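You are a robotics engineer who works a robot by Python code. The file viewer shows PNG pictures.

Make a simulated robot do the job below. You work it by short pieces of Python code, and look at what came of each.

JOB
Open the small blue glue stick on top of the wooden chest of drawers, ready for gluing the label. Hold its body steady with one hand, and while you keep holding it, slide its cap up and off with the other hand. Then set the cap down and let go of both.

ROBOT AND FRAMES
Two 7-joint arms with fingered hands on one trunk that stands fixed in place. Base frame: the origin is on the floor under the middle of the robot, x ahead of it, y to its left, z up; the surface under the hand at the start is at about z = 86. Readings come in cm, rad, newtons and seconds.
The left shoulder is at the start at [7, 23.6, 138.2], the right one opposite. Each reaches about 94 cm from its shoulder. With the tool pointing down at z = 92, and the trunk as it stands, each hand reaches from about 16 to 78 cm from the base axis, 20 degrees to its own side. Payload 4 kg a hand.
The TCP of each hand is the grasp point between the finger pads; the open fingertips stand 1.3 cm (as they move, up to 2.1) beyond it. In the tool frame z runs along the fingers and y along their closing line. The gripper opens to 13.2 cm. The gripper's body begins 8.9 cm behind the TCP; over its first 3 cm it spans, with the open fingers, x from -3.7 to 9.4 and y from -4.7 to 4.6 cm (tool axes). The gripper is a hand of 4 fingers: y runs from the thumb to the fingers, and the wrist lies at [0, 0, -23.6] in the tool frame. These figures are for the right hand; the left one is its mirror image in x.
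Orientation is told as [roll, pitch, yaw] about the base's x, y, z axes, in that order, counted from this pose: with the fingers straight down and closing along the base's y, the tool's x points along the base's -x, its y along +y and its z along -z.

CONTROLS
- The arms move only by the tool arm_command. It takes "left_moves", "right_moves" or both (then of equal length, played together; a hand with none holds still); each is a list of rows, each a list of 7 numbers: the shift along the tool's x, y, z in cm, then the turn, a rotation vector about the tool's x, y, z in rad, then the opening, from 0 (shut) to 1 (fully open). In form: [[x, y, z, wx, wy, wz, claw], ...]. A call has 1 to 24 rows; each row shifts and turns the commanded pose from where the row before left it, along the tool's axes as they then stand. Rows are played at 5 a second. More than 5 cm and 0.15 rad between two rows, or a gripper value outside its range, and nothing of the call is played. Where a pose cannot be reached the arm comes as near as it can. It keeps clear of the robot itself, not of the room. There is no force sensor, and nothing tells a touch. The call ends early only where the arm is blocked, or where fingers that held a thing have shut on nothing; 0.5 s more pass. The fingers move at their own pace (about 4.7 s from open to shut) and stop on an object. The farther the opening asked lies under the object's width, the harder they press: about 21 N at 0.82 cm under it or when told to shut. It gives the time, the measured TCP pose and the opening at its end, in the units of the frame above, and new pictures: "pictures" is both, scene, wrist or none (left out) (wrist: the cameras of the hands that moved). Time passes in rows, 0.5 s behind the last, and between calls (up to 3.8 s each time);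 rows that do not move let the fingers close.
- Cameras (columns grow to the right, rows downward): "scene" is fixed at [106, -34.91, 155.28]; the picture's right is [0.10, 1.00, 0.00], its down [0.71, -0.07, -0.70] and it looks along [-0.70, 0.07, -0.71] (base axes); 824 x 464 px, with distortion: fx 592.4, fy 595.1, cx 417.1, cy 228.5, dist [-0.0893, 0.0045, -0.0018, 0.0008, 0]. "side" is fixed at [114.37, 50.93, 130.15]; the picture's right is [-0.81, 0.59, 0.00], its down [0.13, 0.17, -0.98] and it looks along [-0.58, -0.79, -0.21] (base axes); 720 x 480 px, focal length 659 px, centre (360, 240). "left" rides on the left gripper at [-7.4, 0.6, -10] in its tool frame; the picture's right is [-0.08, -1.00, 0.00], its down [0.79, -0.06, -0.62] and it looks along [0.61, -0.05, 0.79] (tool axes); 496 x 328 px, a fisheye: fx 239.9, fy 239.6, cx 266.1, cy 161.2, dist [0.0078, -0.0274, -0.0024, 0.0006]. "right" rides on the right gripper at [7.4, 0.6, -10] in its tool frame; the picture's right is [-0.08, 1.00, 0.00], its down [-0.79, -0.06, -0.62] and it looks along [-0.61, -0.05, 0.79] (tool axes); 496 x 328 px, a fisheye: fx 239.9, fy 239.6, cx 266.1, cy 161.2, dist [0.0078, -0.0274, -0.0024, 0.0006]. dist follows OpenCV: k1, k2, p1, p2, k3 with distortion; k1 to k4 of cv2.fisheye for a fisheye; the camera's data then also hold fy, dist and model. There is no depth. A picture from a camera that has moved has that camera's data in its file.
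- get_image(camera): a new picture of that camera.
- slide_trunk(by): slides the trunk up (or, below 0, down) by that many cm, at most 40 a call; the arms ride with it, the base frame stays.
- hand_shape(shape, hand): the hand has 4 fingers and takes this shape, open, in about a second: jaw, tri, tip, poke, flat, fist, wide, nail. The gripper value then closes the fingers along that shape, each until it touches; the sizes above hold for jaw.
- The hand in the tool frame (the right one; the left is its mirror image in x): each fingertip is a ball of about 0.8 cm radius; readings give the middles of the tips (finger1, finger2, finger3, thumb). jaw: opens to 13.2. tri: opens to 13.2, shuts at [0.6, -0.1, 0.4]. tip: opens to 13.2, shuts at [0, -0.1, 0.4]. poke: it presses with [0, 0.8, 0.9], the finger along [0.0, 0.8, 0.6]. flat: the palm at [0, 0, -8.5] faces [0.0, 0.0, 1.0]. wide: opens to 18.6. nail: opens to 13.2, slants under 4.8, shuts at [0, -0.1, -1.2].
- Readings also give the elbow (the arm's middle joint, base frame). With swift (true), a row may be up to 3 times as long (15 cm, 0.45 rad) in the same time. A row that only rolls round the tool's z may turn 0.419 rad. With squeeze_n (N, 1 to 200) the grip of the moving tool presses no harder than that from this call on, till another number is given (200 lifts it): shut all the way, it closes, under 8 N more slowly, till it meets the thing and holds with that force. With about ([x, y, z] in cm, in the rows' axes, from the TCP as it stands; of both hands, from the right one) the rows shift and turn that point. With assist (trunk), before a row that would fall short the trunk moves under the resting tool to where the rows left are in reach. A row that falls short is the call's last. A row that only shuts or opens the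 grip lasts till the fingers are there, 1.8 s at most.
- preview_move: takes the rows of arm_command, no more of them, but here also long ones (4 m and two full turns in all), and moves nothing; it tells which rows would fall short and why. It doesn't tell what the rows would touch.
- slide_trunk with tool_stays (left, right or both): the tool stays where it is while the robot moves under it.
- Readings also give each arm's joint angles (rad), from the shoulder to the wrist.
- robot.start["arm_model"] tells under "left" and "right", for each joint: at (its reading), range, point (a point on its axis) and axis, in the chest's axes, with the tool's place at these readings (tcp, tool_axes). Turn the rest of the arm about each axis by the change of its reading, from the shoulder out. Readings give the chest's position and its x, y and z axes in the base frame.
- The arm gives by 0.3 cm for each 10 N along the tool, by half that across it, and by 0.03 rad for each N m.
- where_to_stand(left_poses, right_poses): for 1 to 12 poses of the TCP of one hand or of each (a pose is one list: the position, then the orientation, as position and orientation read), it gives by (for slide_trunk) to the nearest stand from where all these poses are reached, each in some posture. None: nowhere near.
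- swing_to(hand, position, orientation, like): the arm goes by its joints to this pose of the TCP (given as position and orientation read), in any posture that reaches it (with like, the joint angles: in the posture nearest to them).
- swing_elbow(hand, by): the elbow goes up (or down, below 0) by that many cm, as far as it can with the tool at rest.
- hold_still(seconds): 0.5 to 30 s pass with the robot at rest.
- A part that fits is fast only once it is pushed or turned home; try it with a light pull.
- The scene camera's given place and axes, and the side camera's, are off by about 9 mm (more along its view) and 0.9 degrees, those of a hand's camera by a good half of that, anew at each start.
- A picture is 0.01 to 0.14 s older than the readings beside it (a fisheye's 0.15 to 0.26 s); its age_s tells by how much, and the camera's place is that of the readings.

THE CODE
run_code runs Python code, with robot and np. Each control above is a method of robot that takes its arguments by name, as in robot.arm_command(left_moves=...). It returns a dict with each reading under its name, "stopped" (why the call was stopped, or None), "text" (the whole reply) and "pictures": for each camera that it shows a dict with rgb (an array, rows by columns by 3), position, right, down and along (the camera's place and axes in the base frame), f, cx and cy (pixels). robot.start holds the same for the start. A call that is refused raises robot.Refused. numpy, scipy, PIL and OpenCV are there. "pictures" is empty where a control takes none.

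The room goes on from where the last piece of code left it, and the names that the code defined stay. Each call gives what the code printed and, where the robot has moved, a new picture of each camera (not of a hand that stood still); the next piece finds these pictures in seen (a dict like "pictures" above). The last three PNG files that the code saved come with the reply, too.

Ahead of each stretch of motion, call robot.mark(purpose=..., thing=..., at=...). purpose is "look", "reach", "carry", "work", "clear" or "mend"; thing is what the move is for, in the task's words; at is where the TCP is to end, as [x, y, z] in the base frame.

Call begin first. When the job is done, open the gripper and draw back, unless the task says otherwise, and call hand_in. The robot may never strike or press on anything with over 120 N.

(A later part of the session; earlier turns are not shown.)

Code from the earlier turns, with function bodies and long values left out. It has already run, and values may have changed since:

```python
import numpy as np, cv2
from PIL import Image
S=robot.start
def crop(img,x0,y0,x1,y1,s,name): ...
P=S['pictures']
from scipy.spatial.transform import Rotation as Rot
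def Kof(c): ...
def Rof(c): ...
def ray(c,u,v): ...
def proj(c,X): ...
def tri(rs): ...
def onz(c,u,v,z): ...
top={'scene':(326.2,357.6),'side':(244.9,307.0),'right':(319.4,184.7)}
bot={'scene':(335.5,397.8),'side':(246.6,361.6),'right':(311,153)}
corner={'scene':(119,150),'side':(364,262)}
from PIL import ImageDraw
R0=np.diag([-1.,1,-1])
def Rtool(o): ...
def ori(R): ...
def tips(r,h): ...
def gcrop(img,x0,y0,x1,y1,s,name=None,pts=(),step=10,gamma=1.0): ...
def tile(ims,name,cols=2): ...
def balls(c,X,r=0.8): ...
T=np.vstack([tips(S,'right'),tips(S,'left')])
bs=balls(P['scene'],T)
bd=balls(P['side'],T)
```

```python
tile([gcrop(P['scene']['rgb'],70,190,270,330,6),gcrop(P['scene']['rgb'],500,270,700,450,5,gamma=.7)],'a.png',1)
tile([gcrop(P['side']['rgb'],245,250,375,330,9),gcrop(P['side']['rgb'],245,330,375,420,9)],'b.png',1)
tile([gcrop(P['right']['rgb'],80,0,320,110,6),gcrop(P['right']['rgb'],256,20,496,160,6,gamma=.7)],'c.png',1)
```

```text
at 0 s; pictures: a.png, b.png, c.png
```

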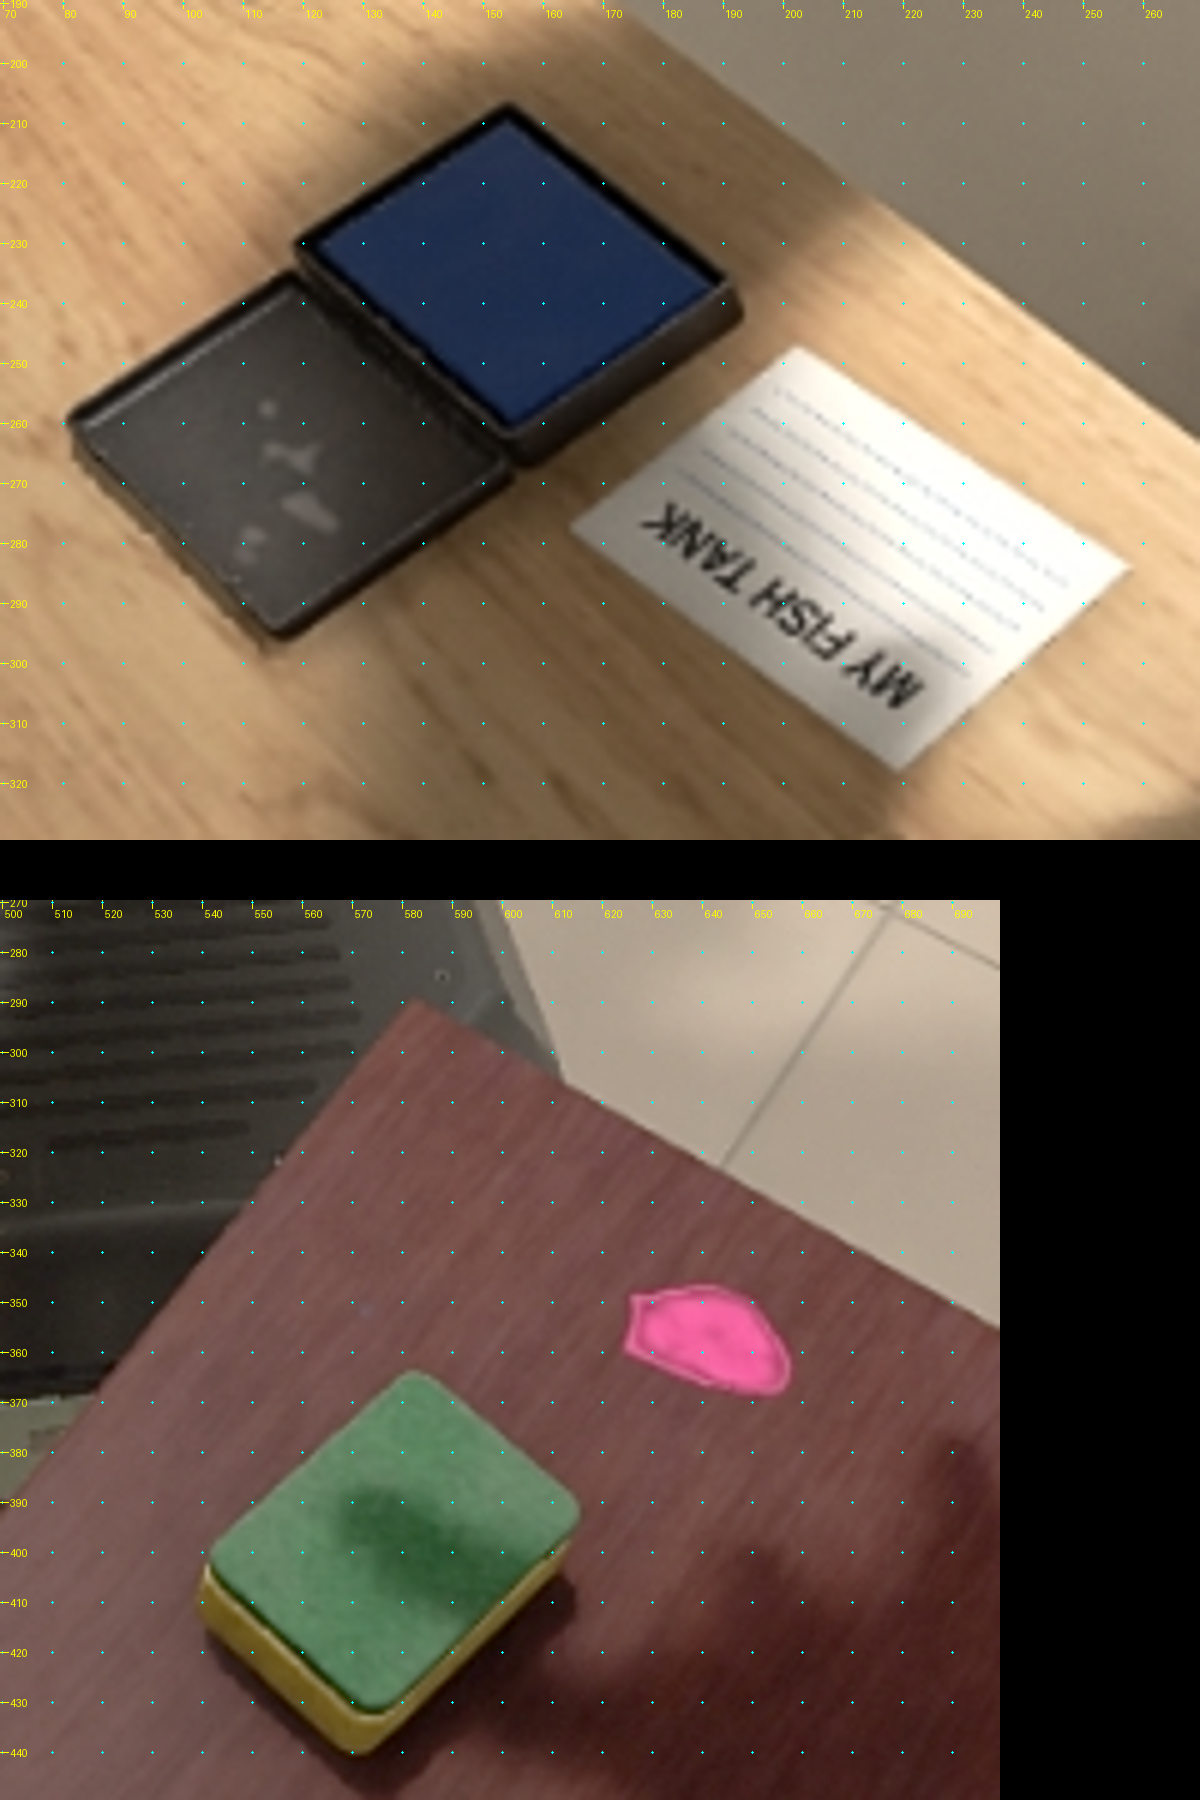

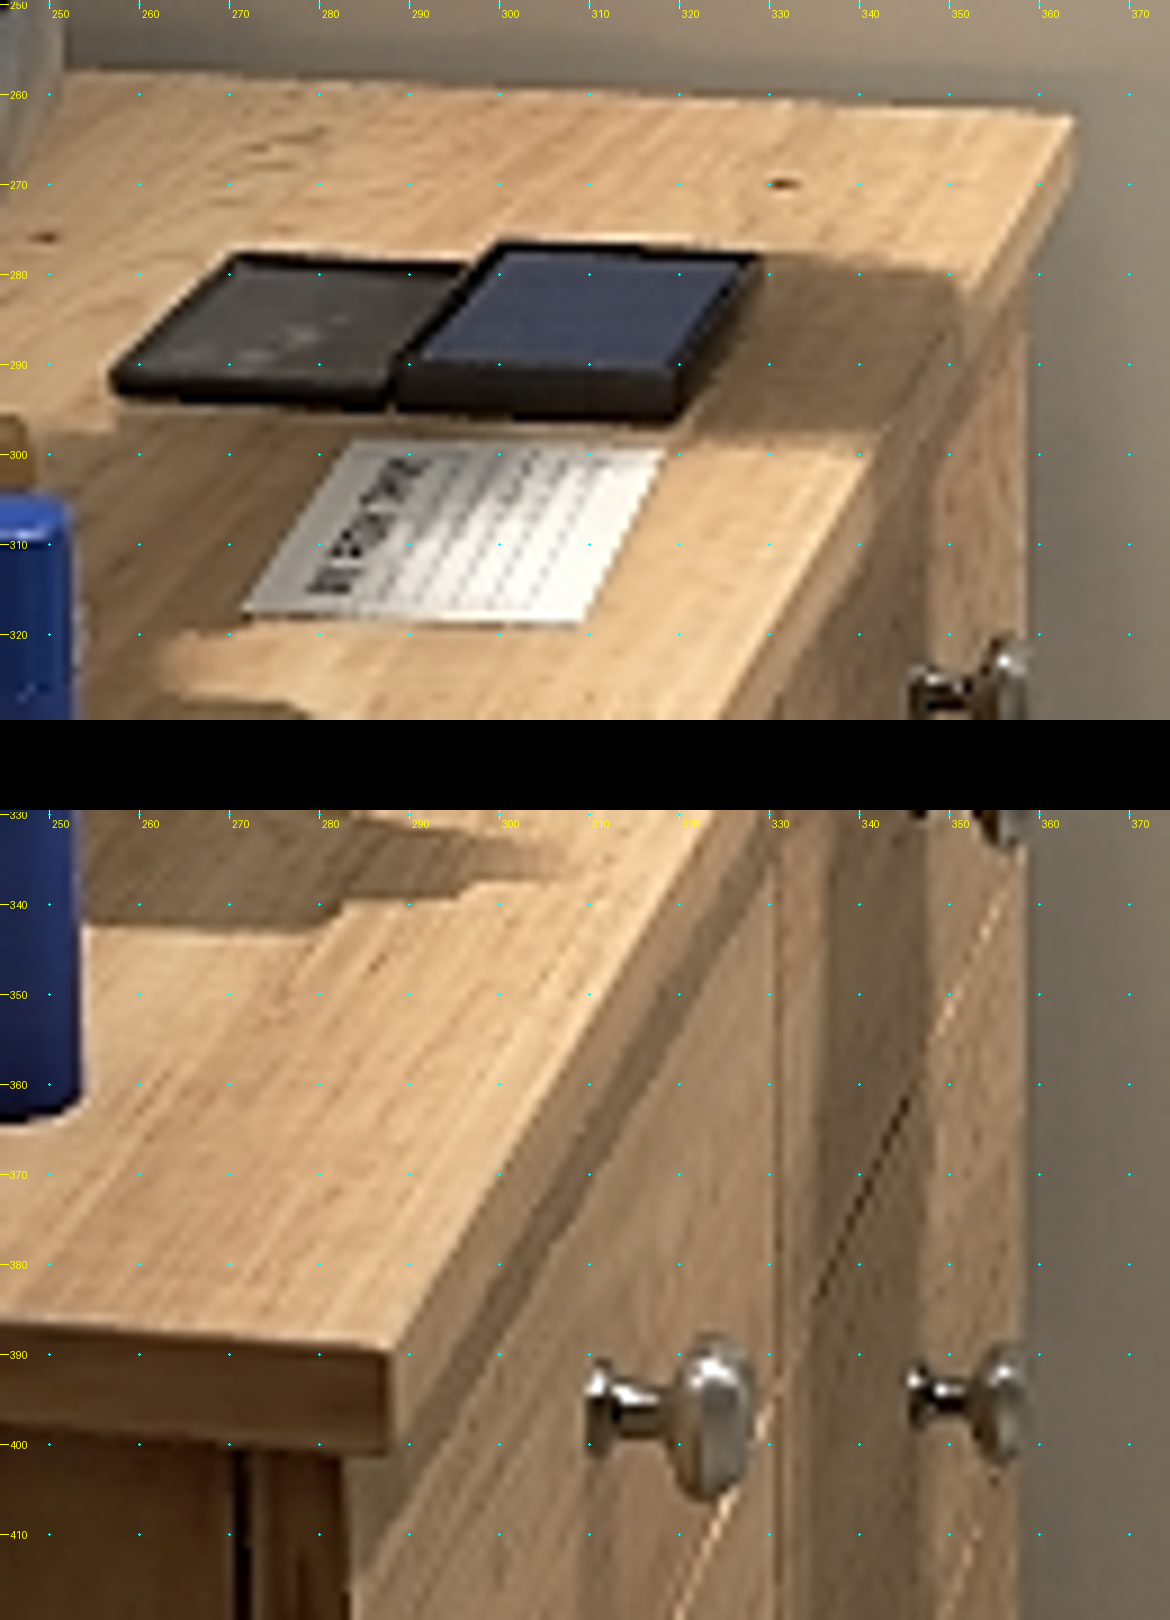

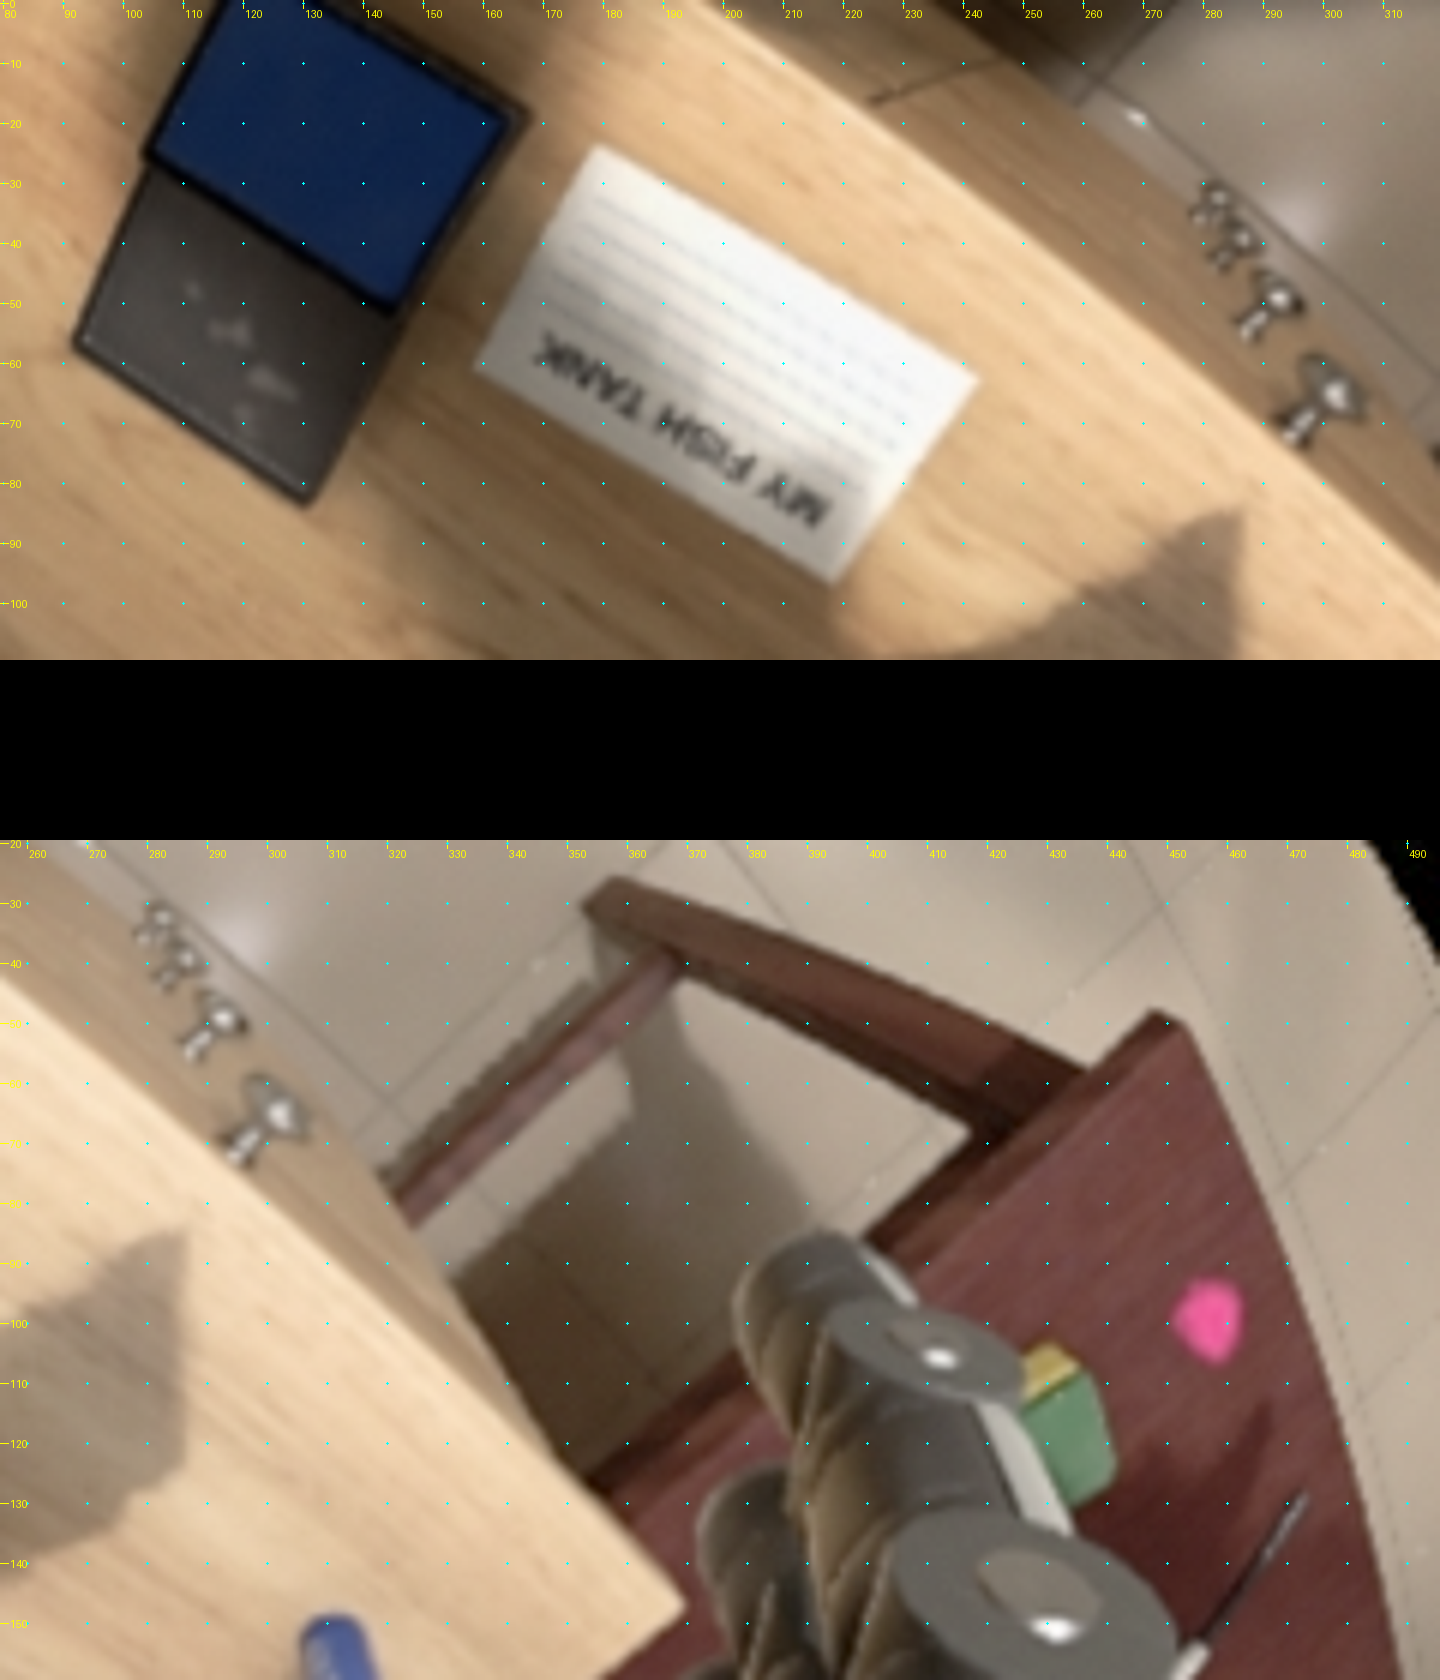

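```python
tile([gcrop(P['left']['rgb'],340,0,496,230,6,gamma=.9),gcrop(P['left']['rgb'],170,0,300,130,6,gamma=.8)],'a.png',2)
tile([gcrop(P['scene']['rgb'],90,130,150,180,10),gcrop(P['scene']['rgb'],400,365,460,415,10),gcrop(P['scene']['rgb'],115,410,175,464,10),gcrop(P['side']['rgb'],100,215,160,265,10),gcrop(P['right']['rgb'],220,255,280,305,10),gcrop(P['side']['rgb'],0,345,60,395,10)],'b.png',3)
tile([gcrop(P['scene']['rgb'],305,340,355,415,12),gcrop(P['side']['rgb'],222,295,272,370,12,gamma=.7),gcrop(P['right']['rgb'],292,135,342,210,12)],'c.png',3)
```

```text
at 0 s; pictures: a.png, b.png, c.png
```

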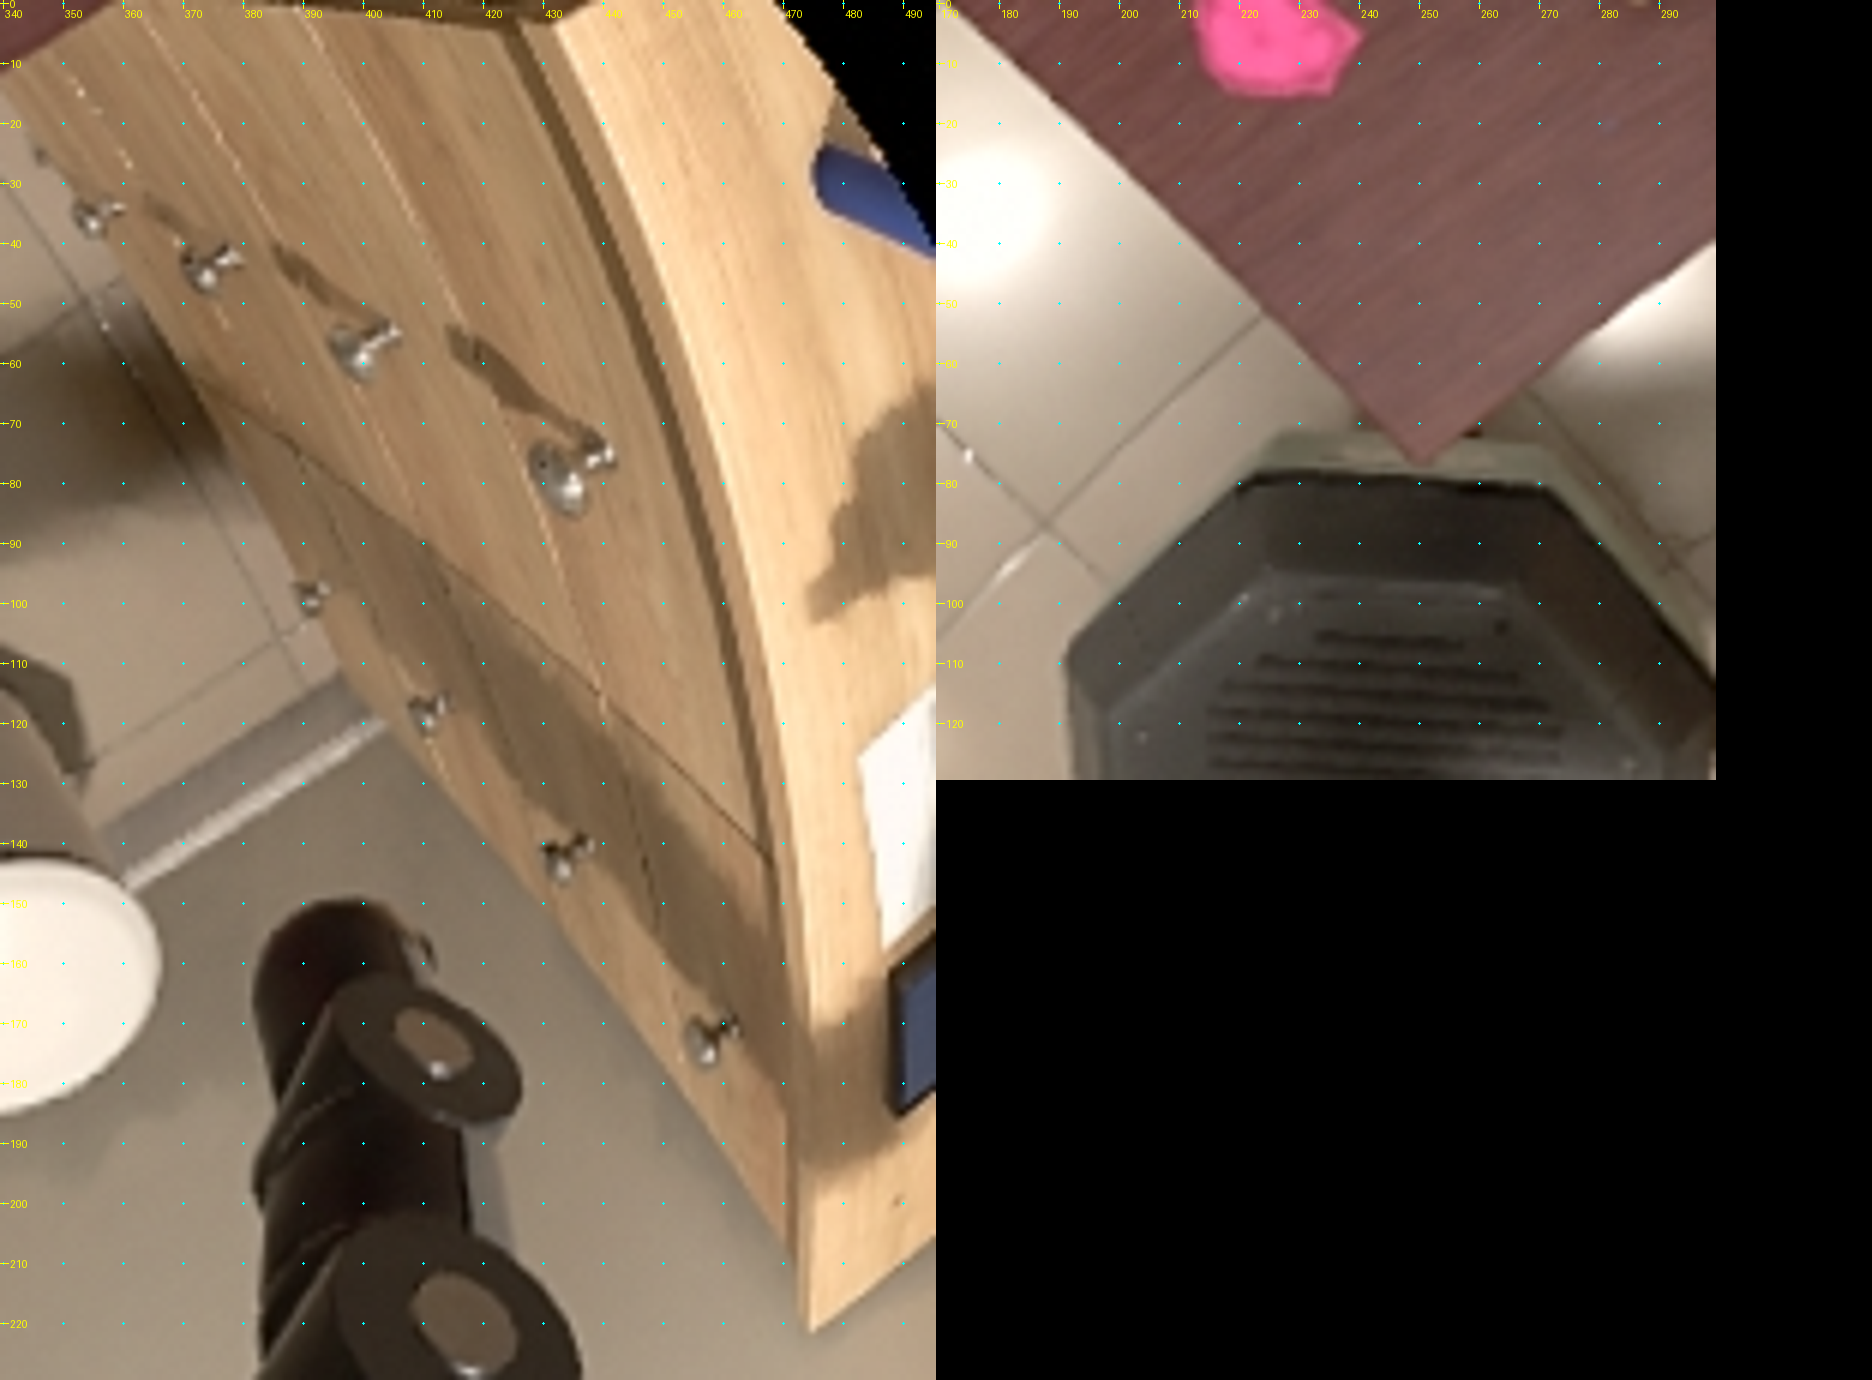

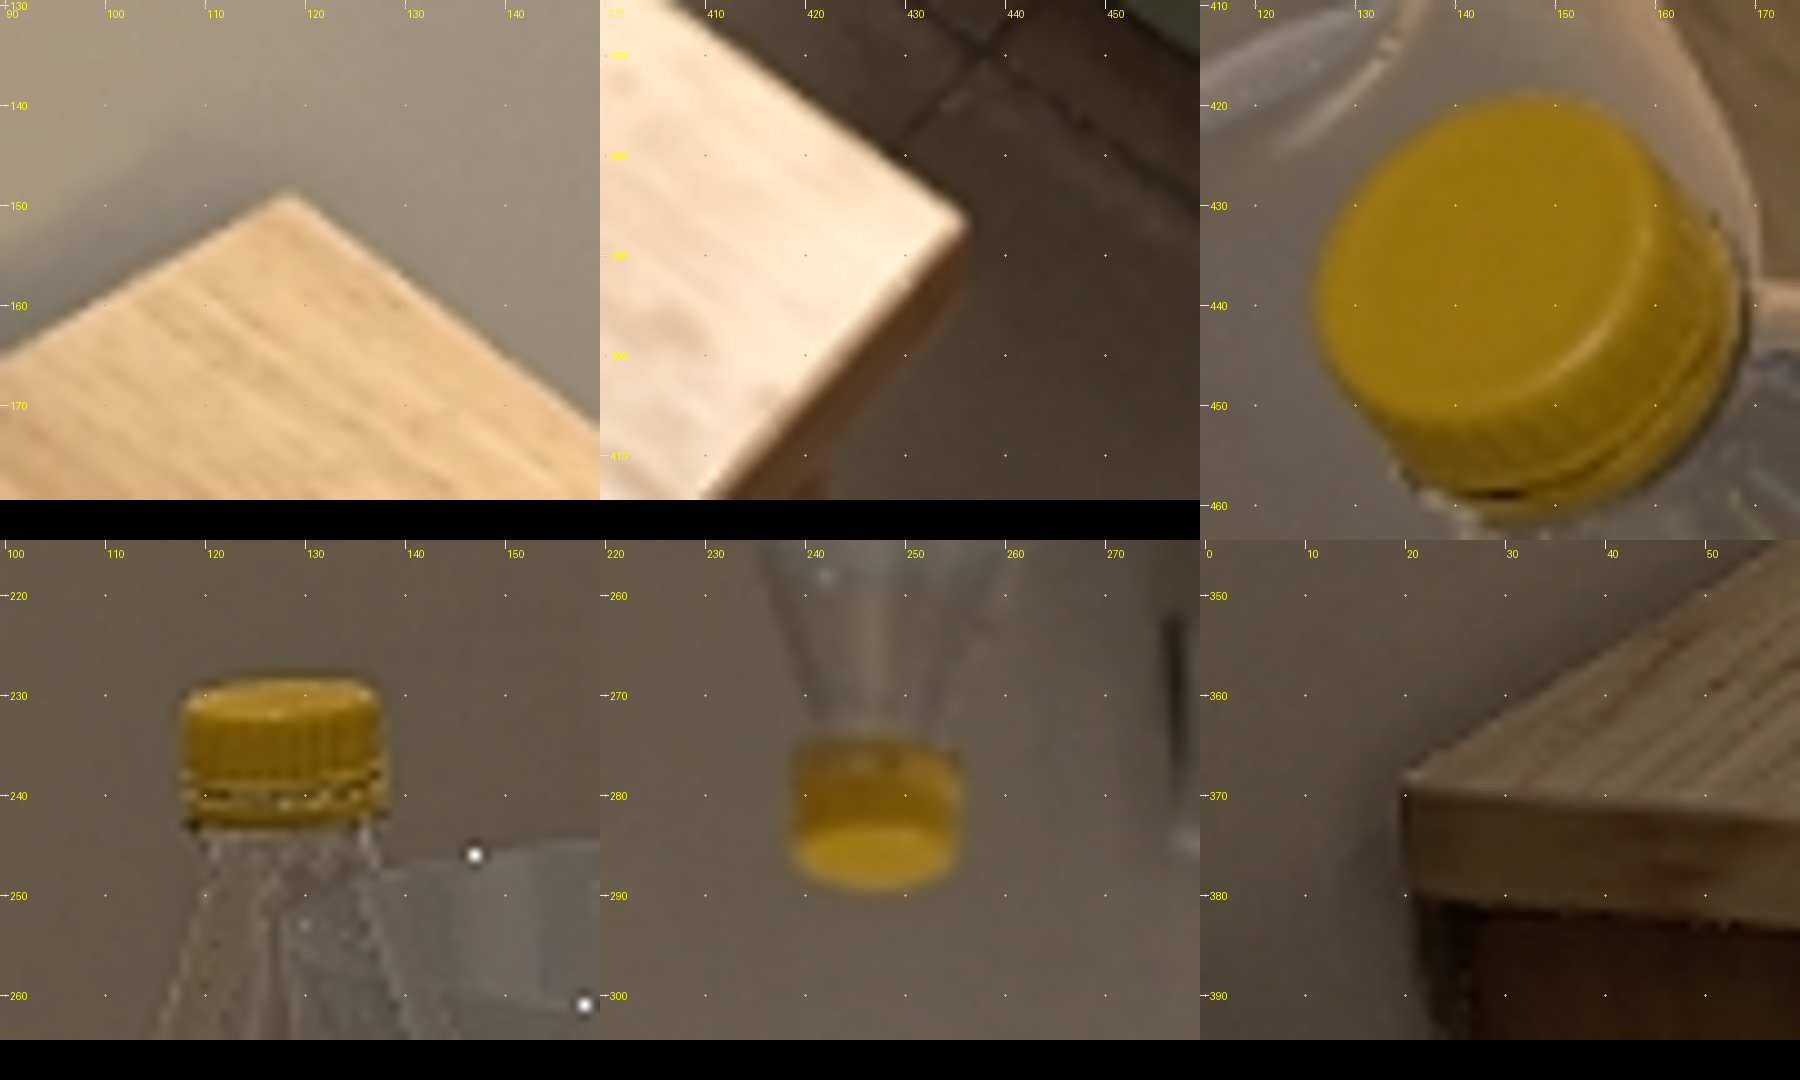

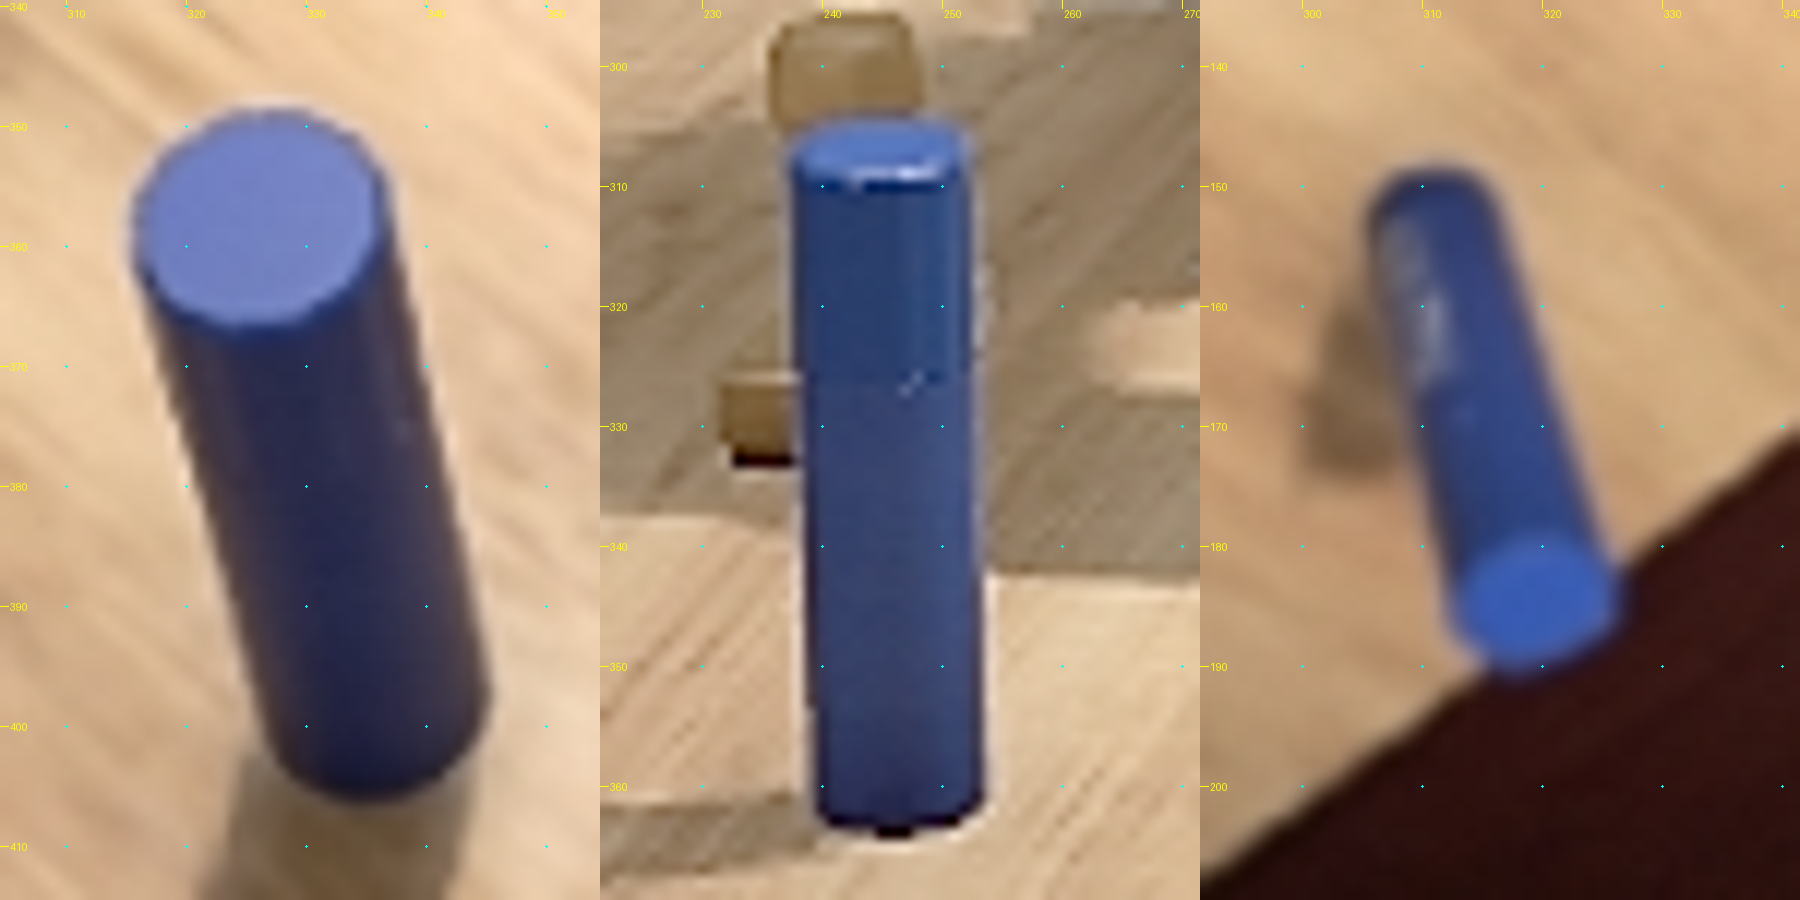

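```python
from scipy.optimize import least_squares
CAMS=['scene','side','right','left']
def corr(c,p):
    c=dict(c);R=Rof(c);c['position']=np.array(c['position'])+R@p[:3];R=R@Rot.from_rotvec(p[3:]).as_matrix()
    c['right'],c['down'],c['along']=R.T;return c
known=[];obs=[]
def K_(cam,c,X,uv,s=0.7): known.append((cam,c,np.array(X),np.array(uv,float),s))
def O_(name,cam,c,uv,s=0.6): obs.append((name,cam,c,np.array(uv,float),s))
tr,tl=tips(S,'right'),tips(S,'left')
for X,uv in ((tr[3],(173.3,116.3)),(tr[2],(298,118.2)),(tl[3],(573.3,157.2)),(tl[0],(701.4,161.4)),(tl[1],(693.3,148.7)),(tl[2],(685.8,137))): K_('scene',P['scene'],X,uv,1)
for X,uv in ((tr[3],(306.6,171.2)),(tr[2],(340,180.3)),(tr[1],(350.6,179.3)),(tr[0],(361,178.4)),(tl[3],(440.5,240.3)),(tl[0],(514.6,266.5)),(tl[1],(528,263.5)),(tl[2],(541,260.8))): K_('side',P['side'],X,uv,1)
for X,uv in zip(tr,((392,98.7),(384.8,136.3),(377.5,167),(131,152.8))): K_('right',P['right'],X,uv,1.5)
for X,uv in zip(tl,((129,108.3),(137,144.6),(145.7,176.2),(395,163))): K_('left',P['left'],X,uv,1.5)
F={'top':dict(scene=(326.1,357.6),side=(244.8,307),right=(319.4,184.8)),
'p_bot':dict(scene=(335.6,397.8),side=(246.3,361.2),right=(311,153.8)),
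'p_c1':dict(scene=(436.3,386.5),side=(288,389.5),right=(370,147),left=(431.5,4)),
'p_c2':dict(scene=(118.3,148.4),side=(364,262.4),left=(474.5,221.8)),
'p_l1':dict(scene=(202.5,246.8),side=(318.6,299.3),right=(178.7,23),left=(486.7,158)),
'p_l2':dict(scene=(258,284),side=(309.2,319.2),right=(242.8,62.6),left=(482.5,126)),
'p_l3':dict(scene=(219.7,318.2),side=(271,317.5),right=(218.3,97.3)),
'p_l4':dict(scene=(164,277.2),side=(283.7,298.1),right=(158,60.6)),
'bcap':dict(scene=(143,435.2),side=(127.5,230.3),right=(246.7,286)),
'tcorner':dict(scene=(582.3,288.5),right=(453,50.3),left=(250.5,77.3)),
'pink':dict(scene=(641,357),right=(457.3,99),left=(225,6.5)),
'knob1':dict(side=(323.6,397.4),right=(301.8,64.3),left=(432.5,79.5)),
'knob2':dict(side=(355.7,327.2),left=(456.5,173)),
'p_knot':dict(scene=(111,187.8),side=(331.5,270),left=(489,199.7)),
}
for n,d in F.items():
    for cam,uv in d.items(): O_(n,cam,P[cam],uv,1.2 if n=='pink' else .6)
def solve(verbose=True):
    global CP,PT,ZT
    names=sorted({o[0] for o in obs})
    x0=np.concatenate([np.zeros(24),[86]]+[tri([ray(o[2],*o[3]) for o in obs if o[0]==n])[0] for n in names])
    def f(x):
        cp={c:x[6*i:6*i+6] for i,c in enumerate(CAMS)};pt={n:x[25+3*i:28+3*i] for i,n in enumerate(names)};r=[]
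        for cam,c,X,uv,s in known: r+=list((proj(corr(c,cp[cam]),X)[0]-uv)/s)
        for n,cam,c,uv,s in obs: r+=list((proj(corr(c,cp[cam]),pt[n])[0]-uv)/s)
        for c in CAMS:
            k=1 if c in('scene','side') else .55
            r+=list(cp[c]/(k*np.array([.9,.9,1.4,.016,.016,.016])))
        for n in names:
            if n.startswith('p_'): r.append((pt[n][2]-x[24])/.05)
        r+=list((pt['top']-pt['p_bot'])[:2]/.03); r.append((x[24]-86)/1.)
        return np.array(r)
    s=least_squares(f,x0,loss='soft_l1',x_scale='jac');x=s.x
    sd=np.sqrt(np.diag(np.linalg.inv(s.jac.T@s.jac)))
    CP={c:x[6*i:6*i+6] for i,c in enumerate(CAMS)};PT={n:x[25+3*i:28+3*i] for i,n in enumerate(names)};ZT=x[24]
    r=s.fun[:2*(len(known)+len(obs))].reshape(-1,2)
    print('rms',np.sqrt((r**2).mean()),'ZT',ZT,sd[24])
    for c in CAMS: print(c,CP[c][:3],np.degrees(CP[c][3:]))
    for i,n in enumerate(names):
        if verbose or n in('top','p_bot'): print(n,PT[n],sd[25+3*i:28+3*i])
    for k,e in zip([('K',k[0],k[3]) for k in known]+[(o[0],o[1],o[3]) for o in obs],r):
        if np.abs(e).max()>1.8: print('  big',k,e)
solve()
C={k:corr(P[k],CP[k]) for k in CAMS}
print('stamp',tri([ray(C[k],*v) for k,v in {'scene':(216,336),'side':(242,297),'right':(232,145)}.items()]))
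print('stamp base',onz(C['scene'],235,378,ZT),onz(C['scene'],247,367,ZT),'jug',onz(C['side'],168,321,ZT),'back corner',onz(C['side'],20,368,ZT))
d=(PT['top']-C['side']['position'])@C['side']['along'];print('diam',15/659.4*d, 21.5/592*((PT['top']-C['scene']['position'])@C['scene']['along']))
for z in np.arange(91.5,93.6,.25):
    v=C['side']['position']-PT['top'];v[2]=0;v/=np.linalg.norm(v);print(z,proj(C['side'],np.r_[PT['top'][:2],z]+1.2*v))
```

```text
rms 0.3823954764051556 ZT 85.99018355692789 0.15247476585109987
scene [-1.24 -0.2   1.08] [-0.86 -0.82  0.45]
side [-0.24  0.07  1.01] [-0.35  0.17 -0.39]
right [0.51 0.21 0.05] [0.57 0.08 0.26]
left [-0.28 -0.18  0.36] [ 0.48  0.17 -0.09]
bcap [ 81.79 -58.16 107.46] [0.13 0.14 0.2 ]
knob1 [ 52.46 -44.39  74.9 ] [0.2  0.15 0.19]
knob2 [ 26.2  -70.5   75.21] [0.64 0.92 0.51]
p_bot [ 68.03 -44.07  85.99] [0.12 0.1  0.15]
p_c1 [ 67.59 -31.11  85.88] [0.14 0.1  0.17]
p_c2 [ 12.45 -85.99  85.98] [0.39 0.34 0.16]
p_knot [ 23.88 -84.35  85.98] [0.32 0.29 0.16]
p_l1 [ 40.01 -65.27  86.  ] [0.21 0.16 0.16]
p_l2 [ 48.47 -55.63  86.01] [0.17 0.12 0.15]
p_l3 [ 54.23 -60.66  86.02] [0.17 0.14 0.16]
p_l4 [ 45.74 -70.35  86.  ] [0.2  0.17 0.16]
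pink [60.14  1.96 74.66] [0.25 0.21 0.43]
tcorner [46.16 -3.56 74.86] [0.23 0.13 0.29]
top [ 68.02 -44.07  95.48] [0.12 0.09 0.15]
stamp (array([ 61.16, -58.69,  91.91]), [np.float64(0.11), np.float64(0.29), np.float64(0.29)])
stamp base [ 64.05 -57.37  85.99] [ 62.52 -55.92  85.99] jug [ 71.5  -70.74  85.99] back corner [ 99.09 -62.65  85.99]
diam 2.4571026952332446 2.463343339728153
91.5 [[245.43 332.43]]
91.75 [[245.38 330.98]]
92.0 [[245.33 329.53]]
92.25 [[245.29 328.08]]
92.5 [[245.24 326.63]]
92.75 [[245.19 325.18]]
93.0 [[245.15 323.73]]
93.25 [[245.1  322.27]]
93.5 [[245.05 320.81]]
at 0 s; pictures: none, as the robot has not moved
```

```python
G=np.array([68.03,-44.07,86.0])
def Lrot(az,tilt):
    a,t=np.radians([az,tilt]); z=np.array([np.cos(a)*np.cos(t),np.sin(a)*np.cos(t),-np.sin(t)]); y=np.array([-np.sin(a),np.cos(a),0]); return np.stack([np.cross(y,z),y,z],1)
def pose(p,R): return [float(v) for v in list(p)+list(ori(R))]
print(Lrot(-48,15))
for az in (-48,-55,-40):
  for tilt in (0,10,15,20,25,30):
    R=Lrot(az,tilt);p=G+[0,0,3.5]-0.9*R[:,2]
    r=robot.where_to_stand(left_poses=[pose(p,R)]);print(az,tilt,r['text'][:200])
for yaw in (0,-.8,.8,-1.57,1.57):
    r=robot.where_to_stand(right_poses=[[68,-44,95,0,0,yaw],[68,-44,101,0,0,yaw]]);print(yaw,r['text'][:200])
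```

```text
[[-0.17  0.74  0.65]
 [ 0.19  0.67 -0.72]
 [-0.97  0.   -0.26]]
code7:10: UserWarning: Gimbal lock detected. Setting third angle to zero since it is not possible to uniquely determine all angles.
  r=robot.where_to_stand(left_poses=[pose(p,R)]);print(az,tilt,r['text'][:200])
-48 0 by: -40.0
-48 10 by: -40.0
-48 15 by: None
-48 20 by: None
-48 25 by: None
-48 30 by: None
-55 0 by: -50.0
-55 10 by: -40.0
-55 15 by: None
-55 20 by: None
-55 25 by: None
-55 30 by: None
-40 0 by: None
-40 10 by: None
-40 15 by: None
-40 20 by: None
-40 25 by: None
-40 30 by: None
0 by: -10.0
-0.8 by: -10.0
0.8 by: -10.0
-1.57 by: -10.0
1.57 by: -10.0
at 0 s; pictures: scene, side
```

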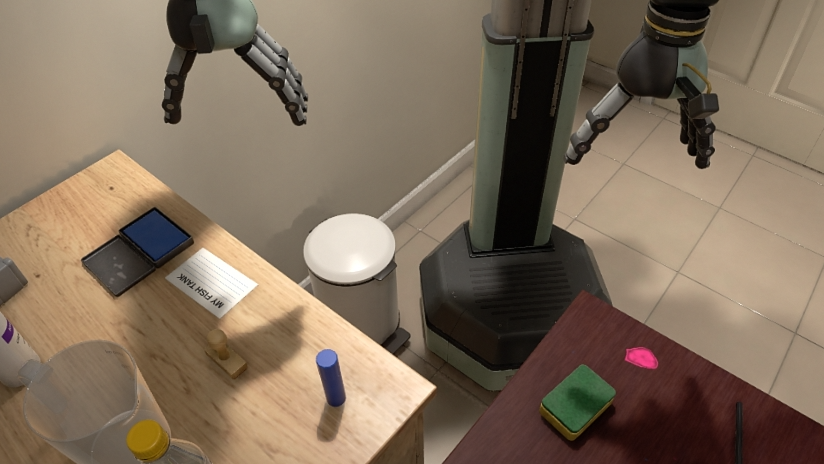

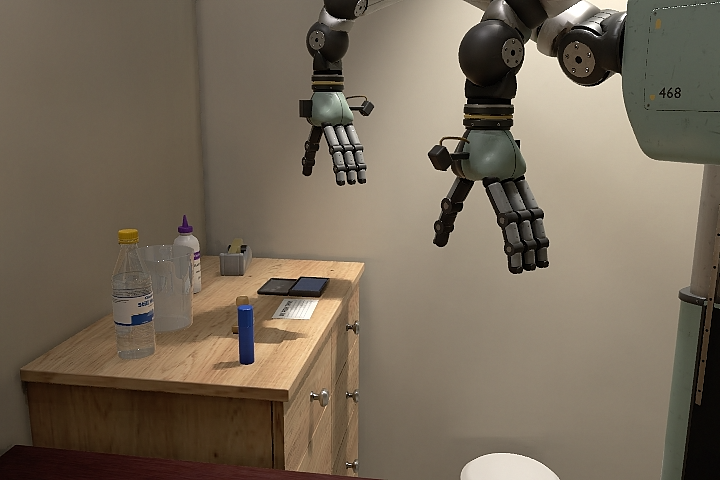

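```python
import warnings; warnings.filterwarnings('ignore')
AM=S['arm_model'];CH=np.array(S['chest position']);CA=np.array(S['chest axes']).T
def fk(h,q,dz=0,ch=None):
    m=AM[h];R=np.eye(3);t=np.zeros(3);pts=[]
    for i in range(7):
        a=np.array(m['axis'][i]);a=a/np.linalg.norm(a);p=np.array(m['point'][i]);pts.append(R@p+t)
        Ri=Rot.from_rotvec(a*(q[i]-m['at'][i])).as_matrix();t=t+R@(p-Ri@p);R=R@Ri
    c=(CH+[0,0,dz]) if ch is None else np.array(ch)
    return c+CA@(R@np.array(m['tcp'])+t),CA@R@np.array(m['tool_axes']).T,c+np.array(pts)@CA.T
for h in('left','right'): print(fk(h,S[h+'_joint angles']))
def ik(h,p,R,q0,dz=0,w=0.02):
    lo,hi=np.array(AM[h]['range']).T;q0=np.clip(q0,lo+.03,hi-.03)
    def f(q):
        a,B,_=fk(h,q,dz);return np.r_[a-p,30*Rot.from_matrix(B@R.T).as_rotvec(),w*(q-q0)]
    s=least_squares(f,q0,bounds=(lo+.02,hi-.02));return s.x,np.linalg.norm(s.fun[:6])
q0=np.array(S['left_joint angles'])
for dz in (-30,-35,-40,-45):
  for tilt in (5,10,15,20):
    R=Lrot(-48,tilt);p=G+[0,0,3.5]-0.9*R[:,2]
    q,e=ik('left',p,R,q0,dz);print(dz,tilt,q,round(e,2),fk('left',q,dz)[2][3])
```

```text
(array([ 53.04,  -5.86, 111.06]), array([[-1., -0.,  0.],
       [-0.,  1.,  0.],
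       [-0.,  0., -1.]]), array([[  6.9 ,  16.2 , 138.07],
       [  6.9 ,  23.53, 138.07],
       [ 15.67,  22.15, 143.52],
       [ 36.91,  16.51, 154.37],
       [ 48.46,  -5.54, 141.12],
       [ 52.96,  -5.86, 134.69],
       [ 52.98,  -5.86, 129.19]]))
(array([ 45.74, -52.16, 115.47]), array([[-1., -0.,  0.],
       [-0.,  1.,  0.],
       [-0.,  0., -1.]]), array([[  6.9 , -16.25, 138.07],
       [  6.9 , -23.57, 138.07],
       [  9.21, -32.2 , 143.44],
       [ 17.58, -52.11, 155.05],
       [ 44.11, -48.88, 146.07],
       [ 45.66, -52.16, 139.11],
       [ 45.67, -52.16, 133.61]]))
-30 5 [ 1.42 -0.38 -1.94  0.86  0.18 -0.41 -2.98] 2.19 [ 37.52   7.89 102.3 ]
-30 10 [ 1.44 -0.38 -1.87  0.86  0.05 -0.4  -2.98] 1.92 [ 37.63   7.82 103.11]
-30 15 [ 1.46 -0.38 -1.8   0.86 -0.09 -0.38 -2.98] 1.99 [ 37.72   7.77 103.91]
-30 20 [ 1.48 -0.38 -1.73  0.86 -0.21 -0.37 -2.98] 2.38 [ 37.79   7.73 104.68]
-35 5 [ 1.49 -0.38 -1.86  0.88  0.1  -0.42 -2.98] 1.3 [37.83  7.81 99.62]
-35 10 [ 1.51 -0.38 -1.78  0.88 -0.04 -0.41 -2.98] 1.21 [ 37.88   7.76 100.42]
-35 15 [ 1.52 -0.38 -1.71  0.88 -0.18 -0.39 -2.98] 1.47 [ 37.92   7.72 101.22]
-35 20 [ 1.54 -0.38 -1.64  0.87 -0.3  -0.37 -2.98] 2.04 [ 37.94   7.7  101.97]
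-40 5 [ 1.55 -0.38 -1.77  0.89  0.01 -0.43 -2.98] 0.69 [37.97  7.75 96.93]
-40 10 [ 1.57 -0.38 -1.69  0.89 -0.13 -0.41 -2.98] 0.8 [37.97  7.71 97.73]
-40 15 [ 1.59 -0.38 -1.61  0.88 -0.27 -0.39 -2.98] 1.26 [37.96  7.7  98.52]
-40 20 [ 1.61 -0.38 -1.55  0.87 -0.39 -0.37 -2.98] 2.0 [37.94  7.69 99.25]
-45 5 [ 1.62 -0.38 -1.67  0.89 -0.08 -0.42 -2.98] 0.4 [37.95  7.71 94.23]
-45 10 [ 1.64 -0.38 -1.59  0.89 -0.22 -0.4  -2.98] 0.72 [37.9   7.69 95.04]
-45 15 [ 1.65 -0.38 -1.52  0.87 -0.35 -0.38 -2.98] 1.35 [37.84  7.7  95.82]
-45 20 [ 1.68 -0.38 -1.48  0.86 -0.47 -0.35 -2.96] 2.25 [37.74  7.7  96.86]
at 0 s; pictures: none, as the robot has not moved
```

```python
from scipy.optimize import minimize
lo,hi=np.array(AM['left']['range']).T
def describe(R):
    z=R[:,2];az=np.degrees(np.arctan2(z[1],z[0]));t=np.degrees(-np.arcsin(z[2]));roll=np.degrees(Rot.from_matrix(Lrot(az,t).T@R).as_rotvec()[2]);return np.array([az,t,roll])
def Lr(az,t,roll): return Lrot(az,t)@Rot.from_rotvec([0,0,np.radians(roll)]).as_matrix()
for dz in (-30,-35,-40,-45):
  for tilt in (5,10,15,20):
    def so(q):
        a,B,_=fk('left',q,dz);v=B.T@(G+[0,0,3.5]-a);return v,describe(B)
    cons=[{'type':'eq','fun':lambda q:np.r_[so(q)[0][:2],so(q)[1][1]-tilt]},{'type':'ineq','fun':lambda q:9-so(q)[1][2]**2}]
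    out=[]
    for q7 in(-2.9,2.9):
        s=minimize(lambda q:so(q)[0][2],[1.55,-.38,-1.7,.7,0,0,q7],bounds=list(zip(lo+.02,hi-.02)),constraints=cons,method='SLSQP')
        print(dz,tilt,s.success,round(s.fun,2),so(s.x)[1],s.x)
```

```text
-30 5 True 2.23 [-59.65   5.    -3.  ] [ 1.38 -0.38 -1.93  0.72  0.23 -0.1  -2.98]
-30 5 True 15.04 [-85.9   5.   -3. ] [ 1.4  -0.38  2.55  0.05  1.07 -0.48 -1.45]
-30 10 True 2.0 [-59.43  10.    -3.  ] [ 1.42 -0.38 -1.87  0.74  0.08 -0.1  -2.98]
-30 10 True 1.66 [-58.73  10.    -0.73] [ 1.29 -0.38 -1.57  0.71 -0.02 -0.1   2.92]
-30 15 True 2.15 [-59.36  15.    -3.  ] [ 1.46 -0.38 -1.82  0.75 -0.06 -0.09 -2.98]
-30 15 True 1.91 [-58.76  15.     2.22] [ 1.35 -0.38 -1.56  0.73 -0.15 -0.12  2.92]
-30 20 True 2.69 [-59.47  20.    -3.  ] [ 1.5  -0.38 -1.76  0.76 -0.2  -0.08 -2.98]
-30 20 True -151.0 [132.17  20.     3.  ] [-0.17  0.29 -2.55  0.18 -0.87  0.05  0.13]
-35 5 True 1.29 [-59.77   5.    -3.  ] [ 1.46 -0.38 -1.85  0.74  0.14 -0.1  -2.98]
-35 5 True 1.0 [-59.26   5.    -1.16] [ 1.33 -0.38 -1.57  0.73  0.03 -0.08  2.96]
-35 10 True 1.26 [-59.66  10.    -3.  ] [ 1.49 -0.38 -1.79  0.75 -0.   -0.09 -2.98]
-35 10 True 1.07 [-59.23  10.     0.9 ] [ 1.39 -0.38 -1.57  0.74 -0.08 -0.1   2.98]
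-35 15 True 1.59 [-59.72  15.    -3.  ] [ 1.53 -0.38 -1.73  0.76 -0.14 -0.08 -2.98]
-35 15 True 1.49 [-59.36  15.     3.  ] [ 1.45 -0.38 -1.54  0.74 -0.22 -0.12  2.98]
-35 20 True 2.32 [-59.97  20.    -3.  ] [ 1.57 -0.38 -1.68  0.76 -0.29 -0.06 -2.98]
-35 20 False 58.29 [-19.52  41.19 -18.37] [-0.77  2.55 -2.55  0.05 -1.12 -1.99  2.21]
-40 5 True 0.67 [-59.86   5.    -3.  ] [ 1.53 -0.38 -1.76  0.75  0.05 -0.09 -2.98]
-40 5 True 0.53 [-59.59   5.     2.95] [ 1.44 -0.38 -1.57  0.74 -0.02 -0.09  2.98]
-40 10 True 0.83 [-59.87  10.    -3.  ] [ 1.57 -0.38 -1.7   0.76 -0.09 -0.08 -2.98]
-40 10 True 0.77 [-59.65  10.     3.  ] [ 1.48 -0.38 -1.51  0.75 -0.16 -0.11  2.98]
-40 15 True 1.36 [-60.07  15.    -3.  ] [ 1.6  -0.38 -1.65  0.76 -0.23 -0.06 -2.98]
-40 15 True 1.39 [-59.91  15.     3.  ] [ 1.52 -0.38 -1.46  0.75 -0.31 -0.11  2.98]
-40 20 True 2.3 [-60.45  20.    -3.  ] [ 1.65 -0.38 -1.6   0.75 -0.37 -0.04 -2.98]
-40 20 True 2.44 [-60.41  20.     3.  ] [ 1.56 -0.38 -1.39  0.74 -0.45 -0.12  2.98]
-45 5 True 0.39 [-59.93   5.    -3.  ] [ 1.6  -0.38 -1.67  0.75 -0.04 -0.08 -2.98]
-45 5 True 0.38 [-59.84   5.     3.  ] [ 1.51 -0.38 -1.48  0.75 -0.11 -0.1   2.98]
-45 10 True 0.74 [-60.08  10.    -3.  ] [ 1.64 -0.38 -1.62  0.75 -0.18 -0.07 -2.98]
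-45 10 True 0.82 [-60.05  10.     3.  ] [ 1.55 -0.38 -1.43  0.75 -0.25 -0.11  2.98]
-45 15 True 1.48 [-60.41  15.    -3.  ] [ 1.69 -0.38 -1.59  0.75 -0.31 -0.04 -2.96]
-45 15 True 1.66 [-60.47  15.     3.  ] [ 1.59 -0.38 -1.37  0.74 -0.4  -0.11  2.98]
-45 20 True 2.61 [-60.96  20.    -3.  ] [ 1.77 -0.38 -1.63  0.74 -0.4   0.03 -2.87]
-45 20 True 2.96 [-61.12  20.     3.  ] [ 1.64 -0.38 -1.31  0.73 -0.54 -0.1   2.98]
at 0 s; pictures: none, as the robot has not moved
```

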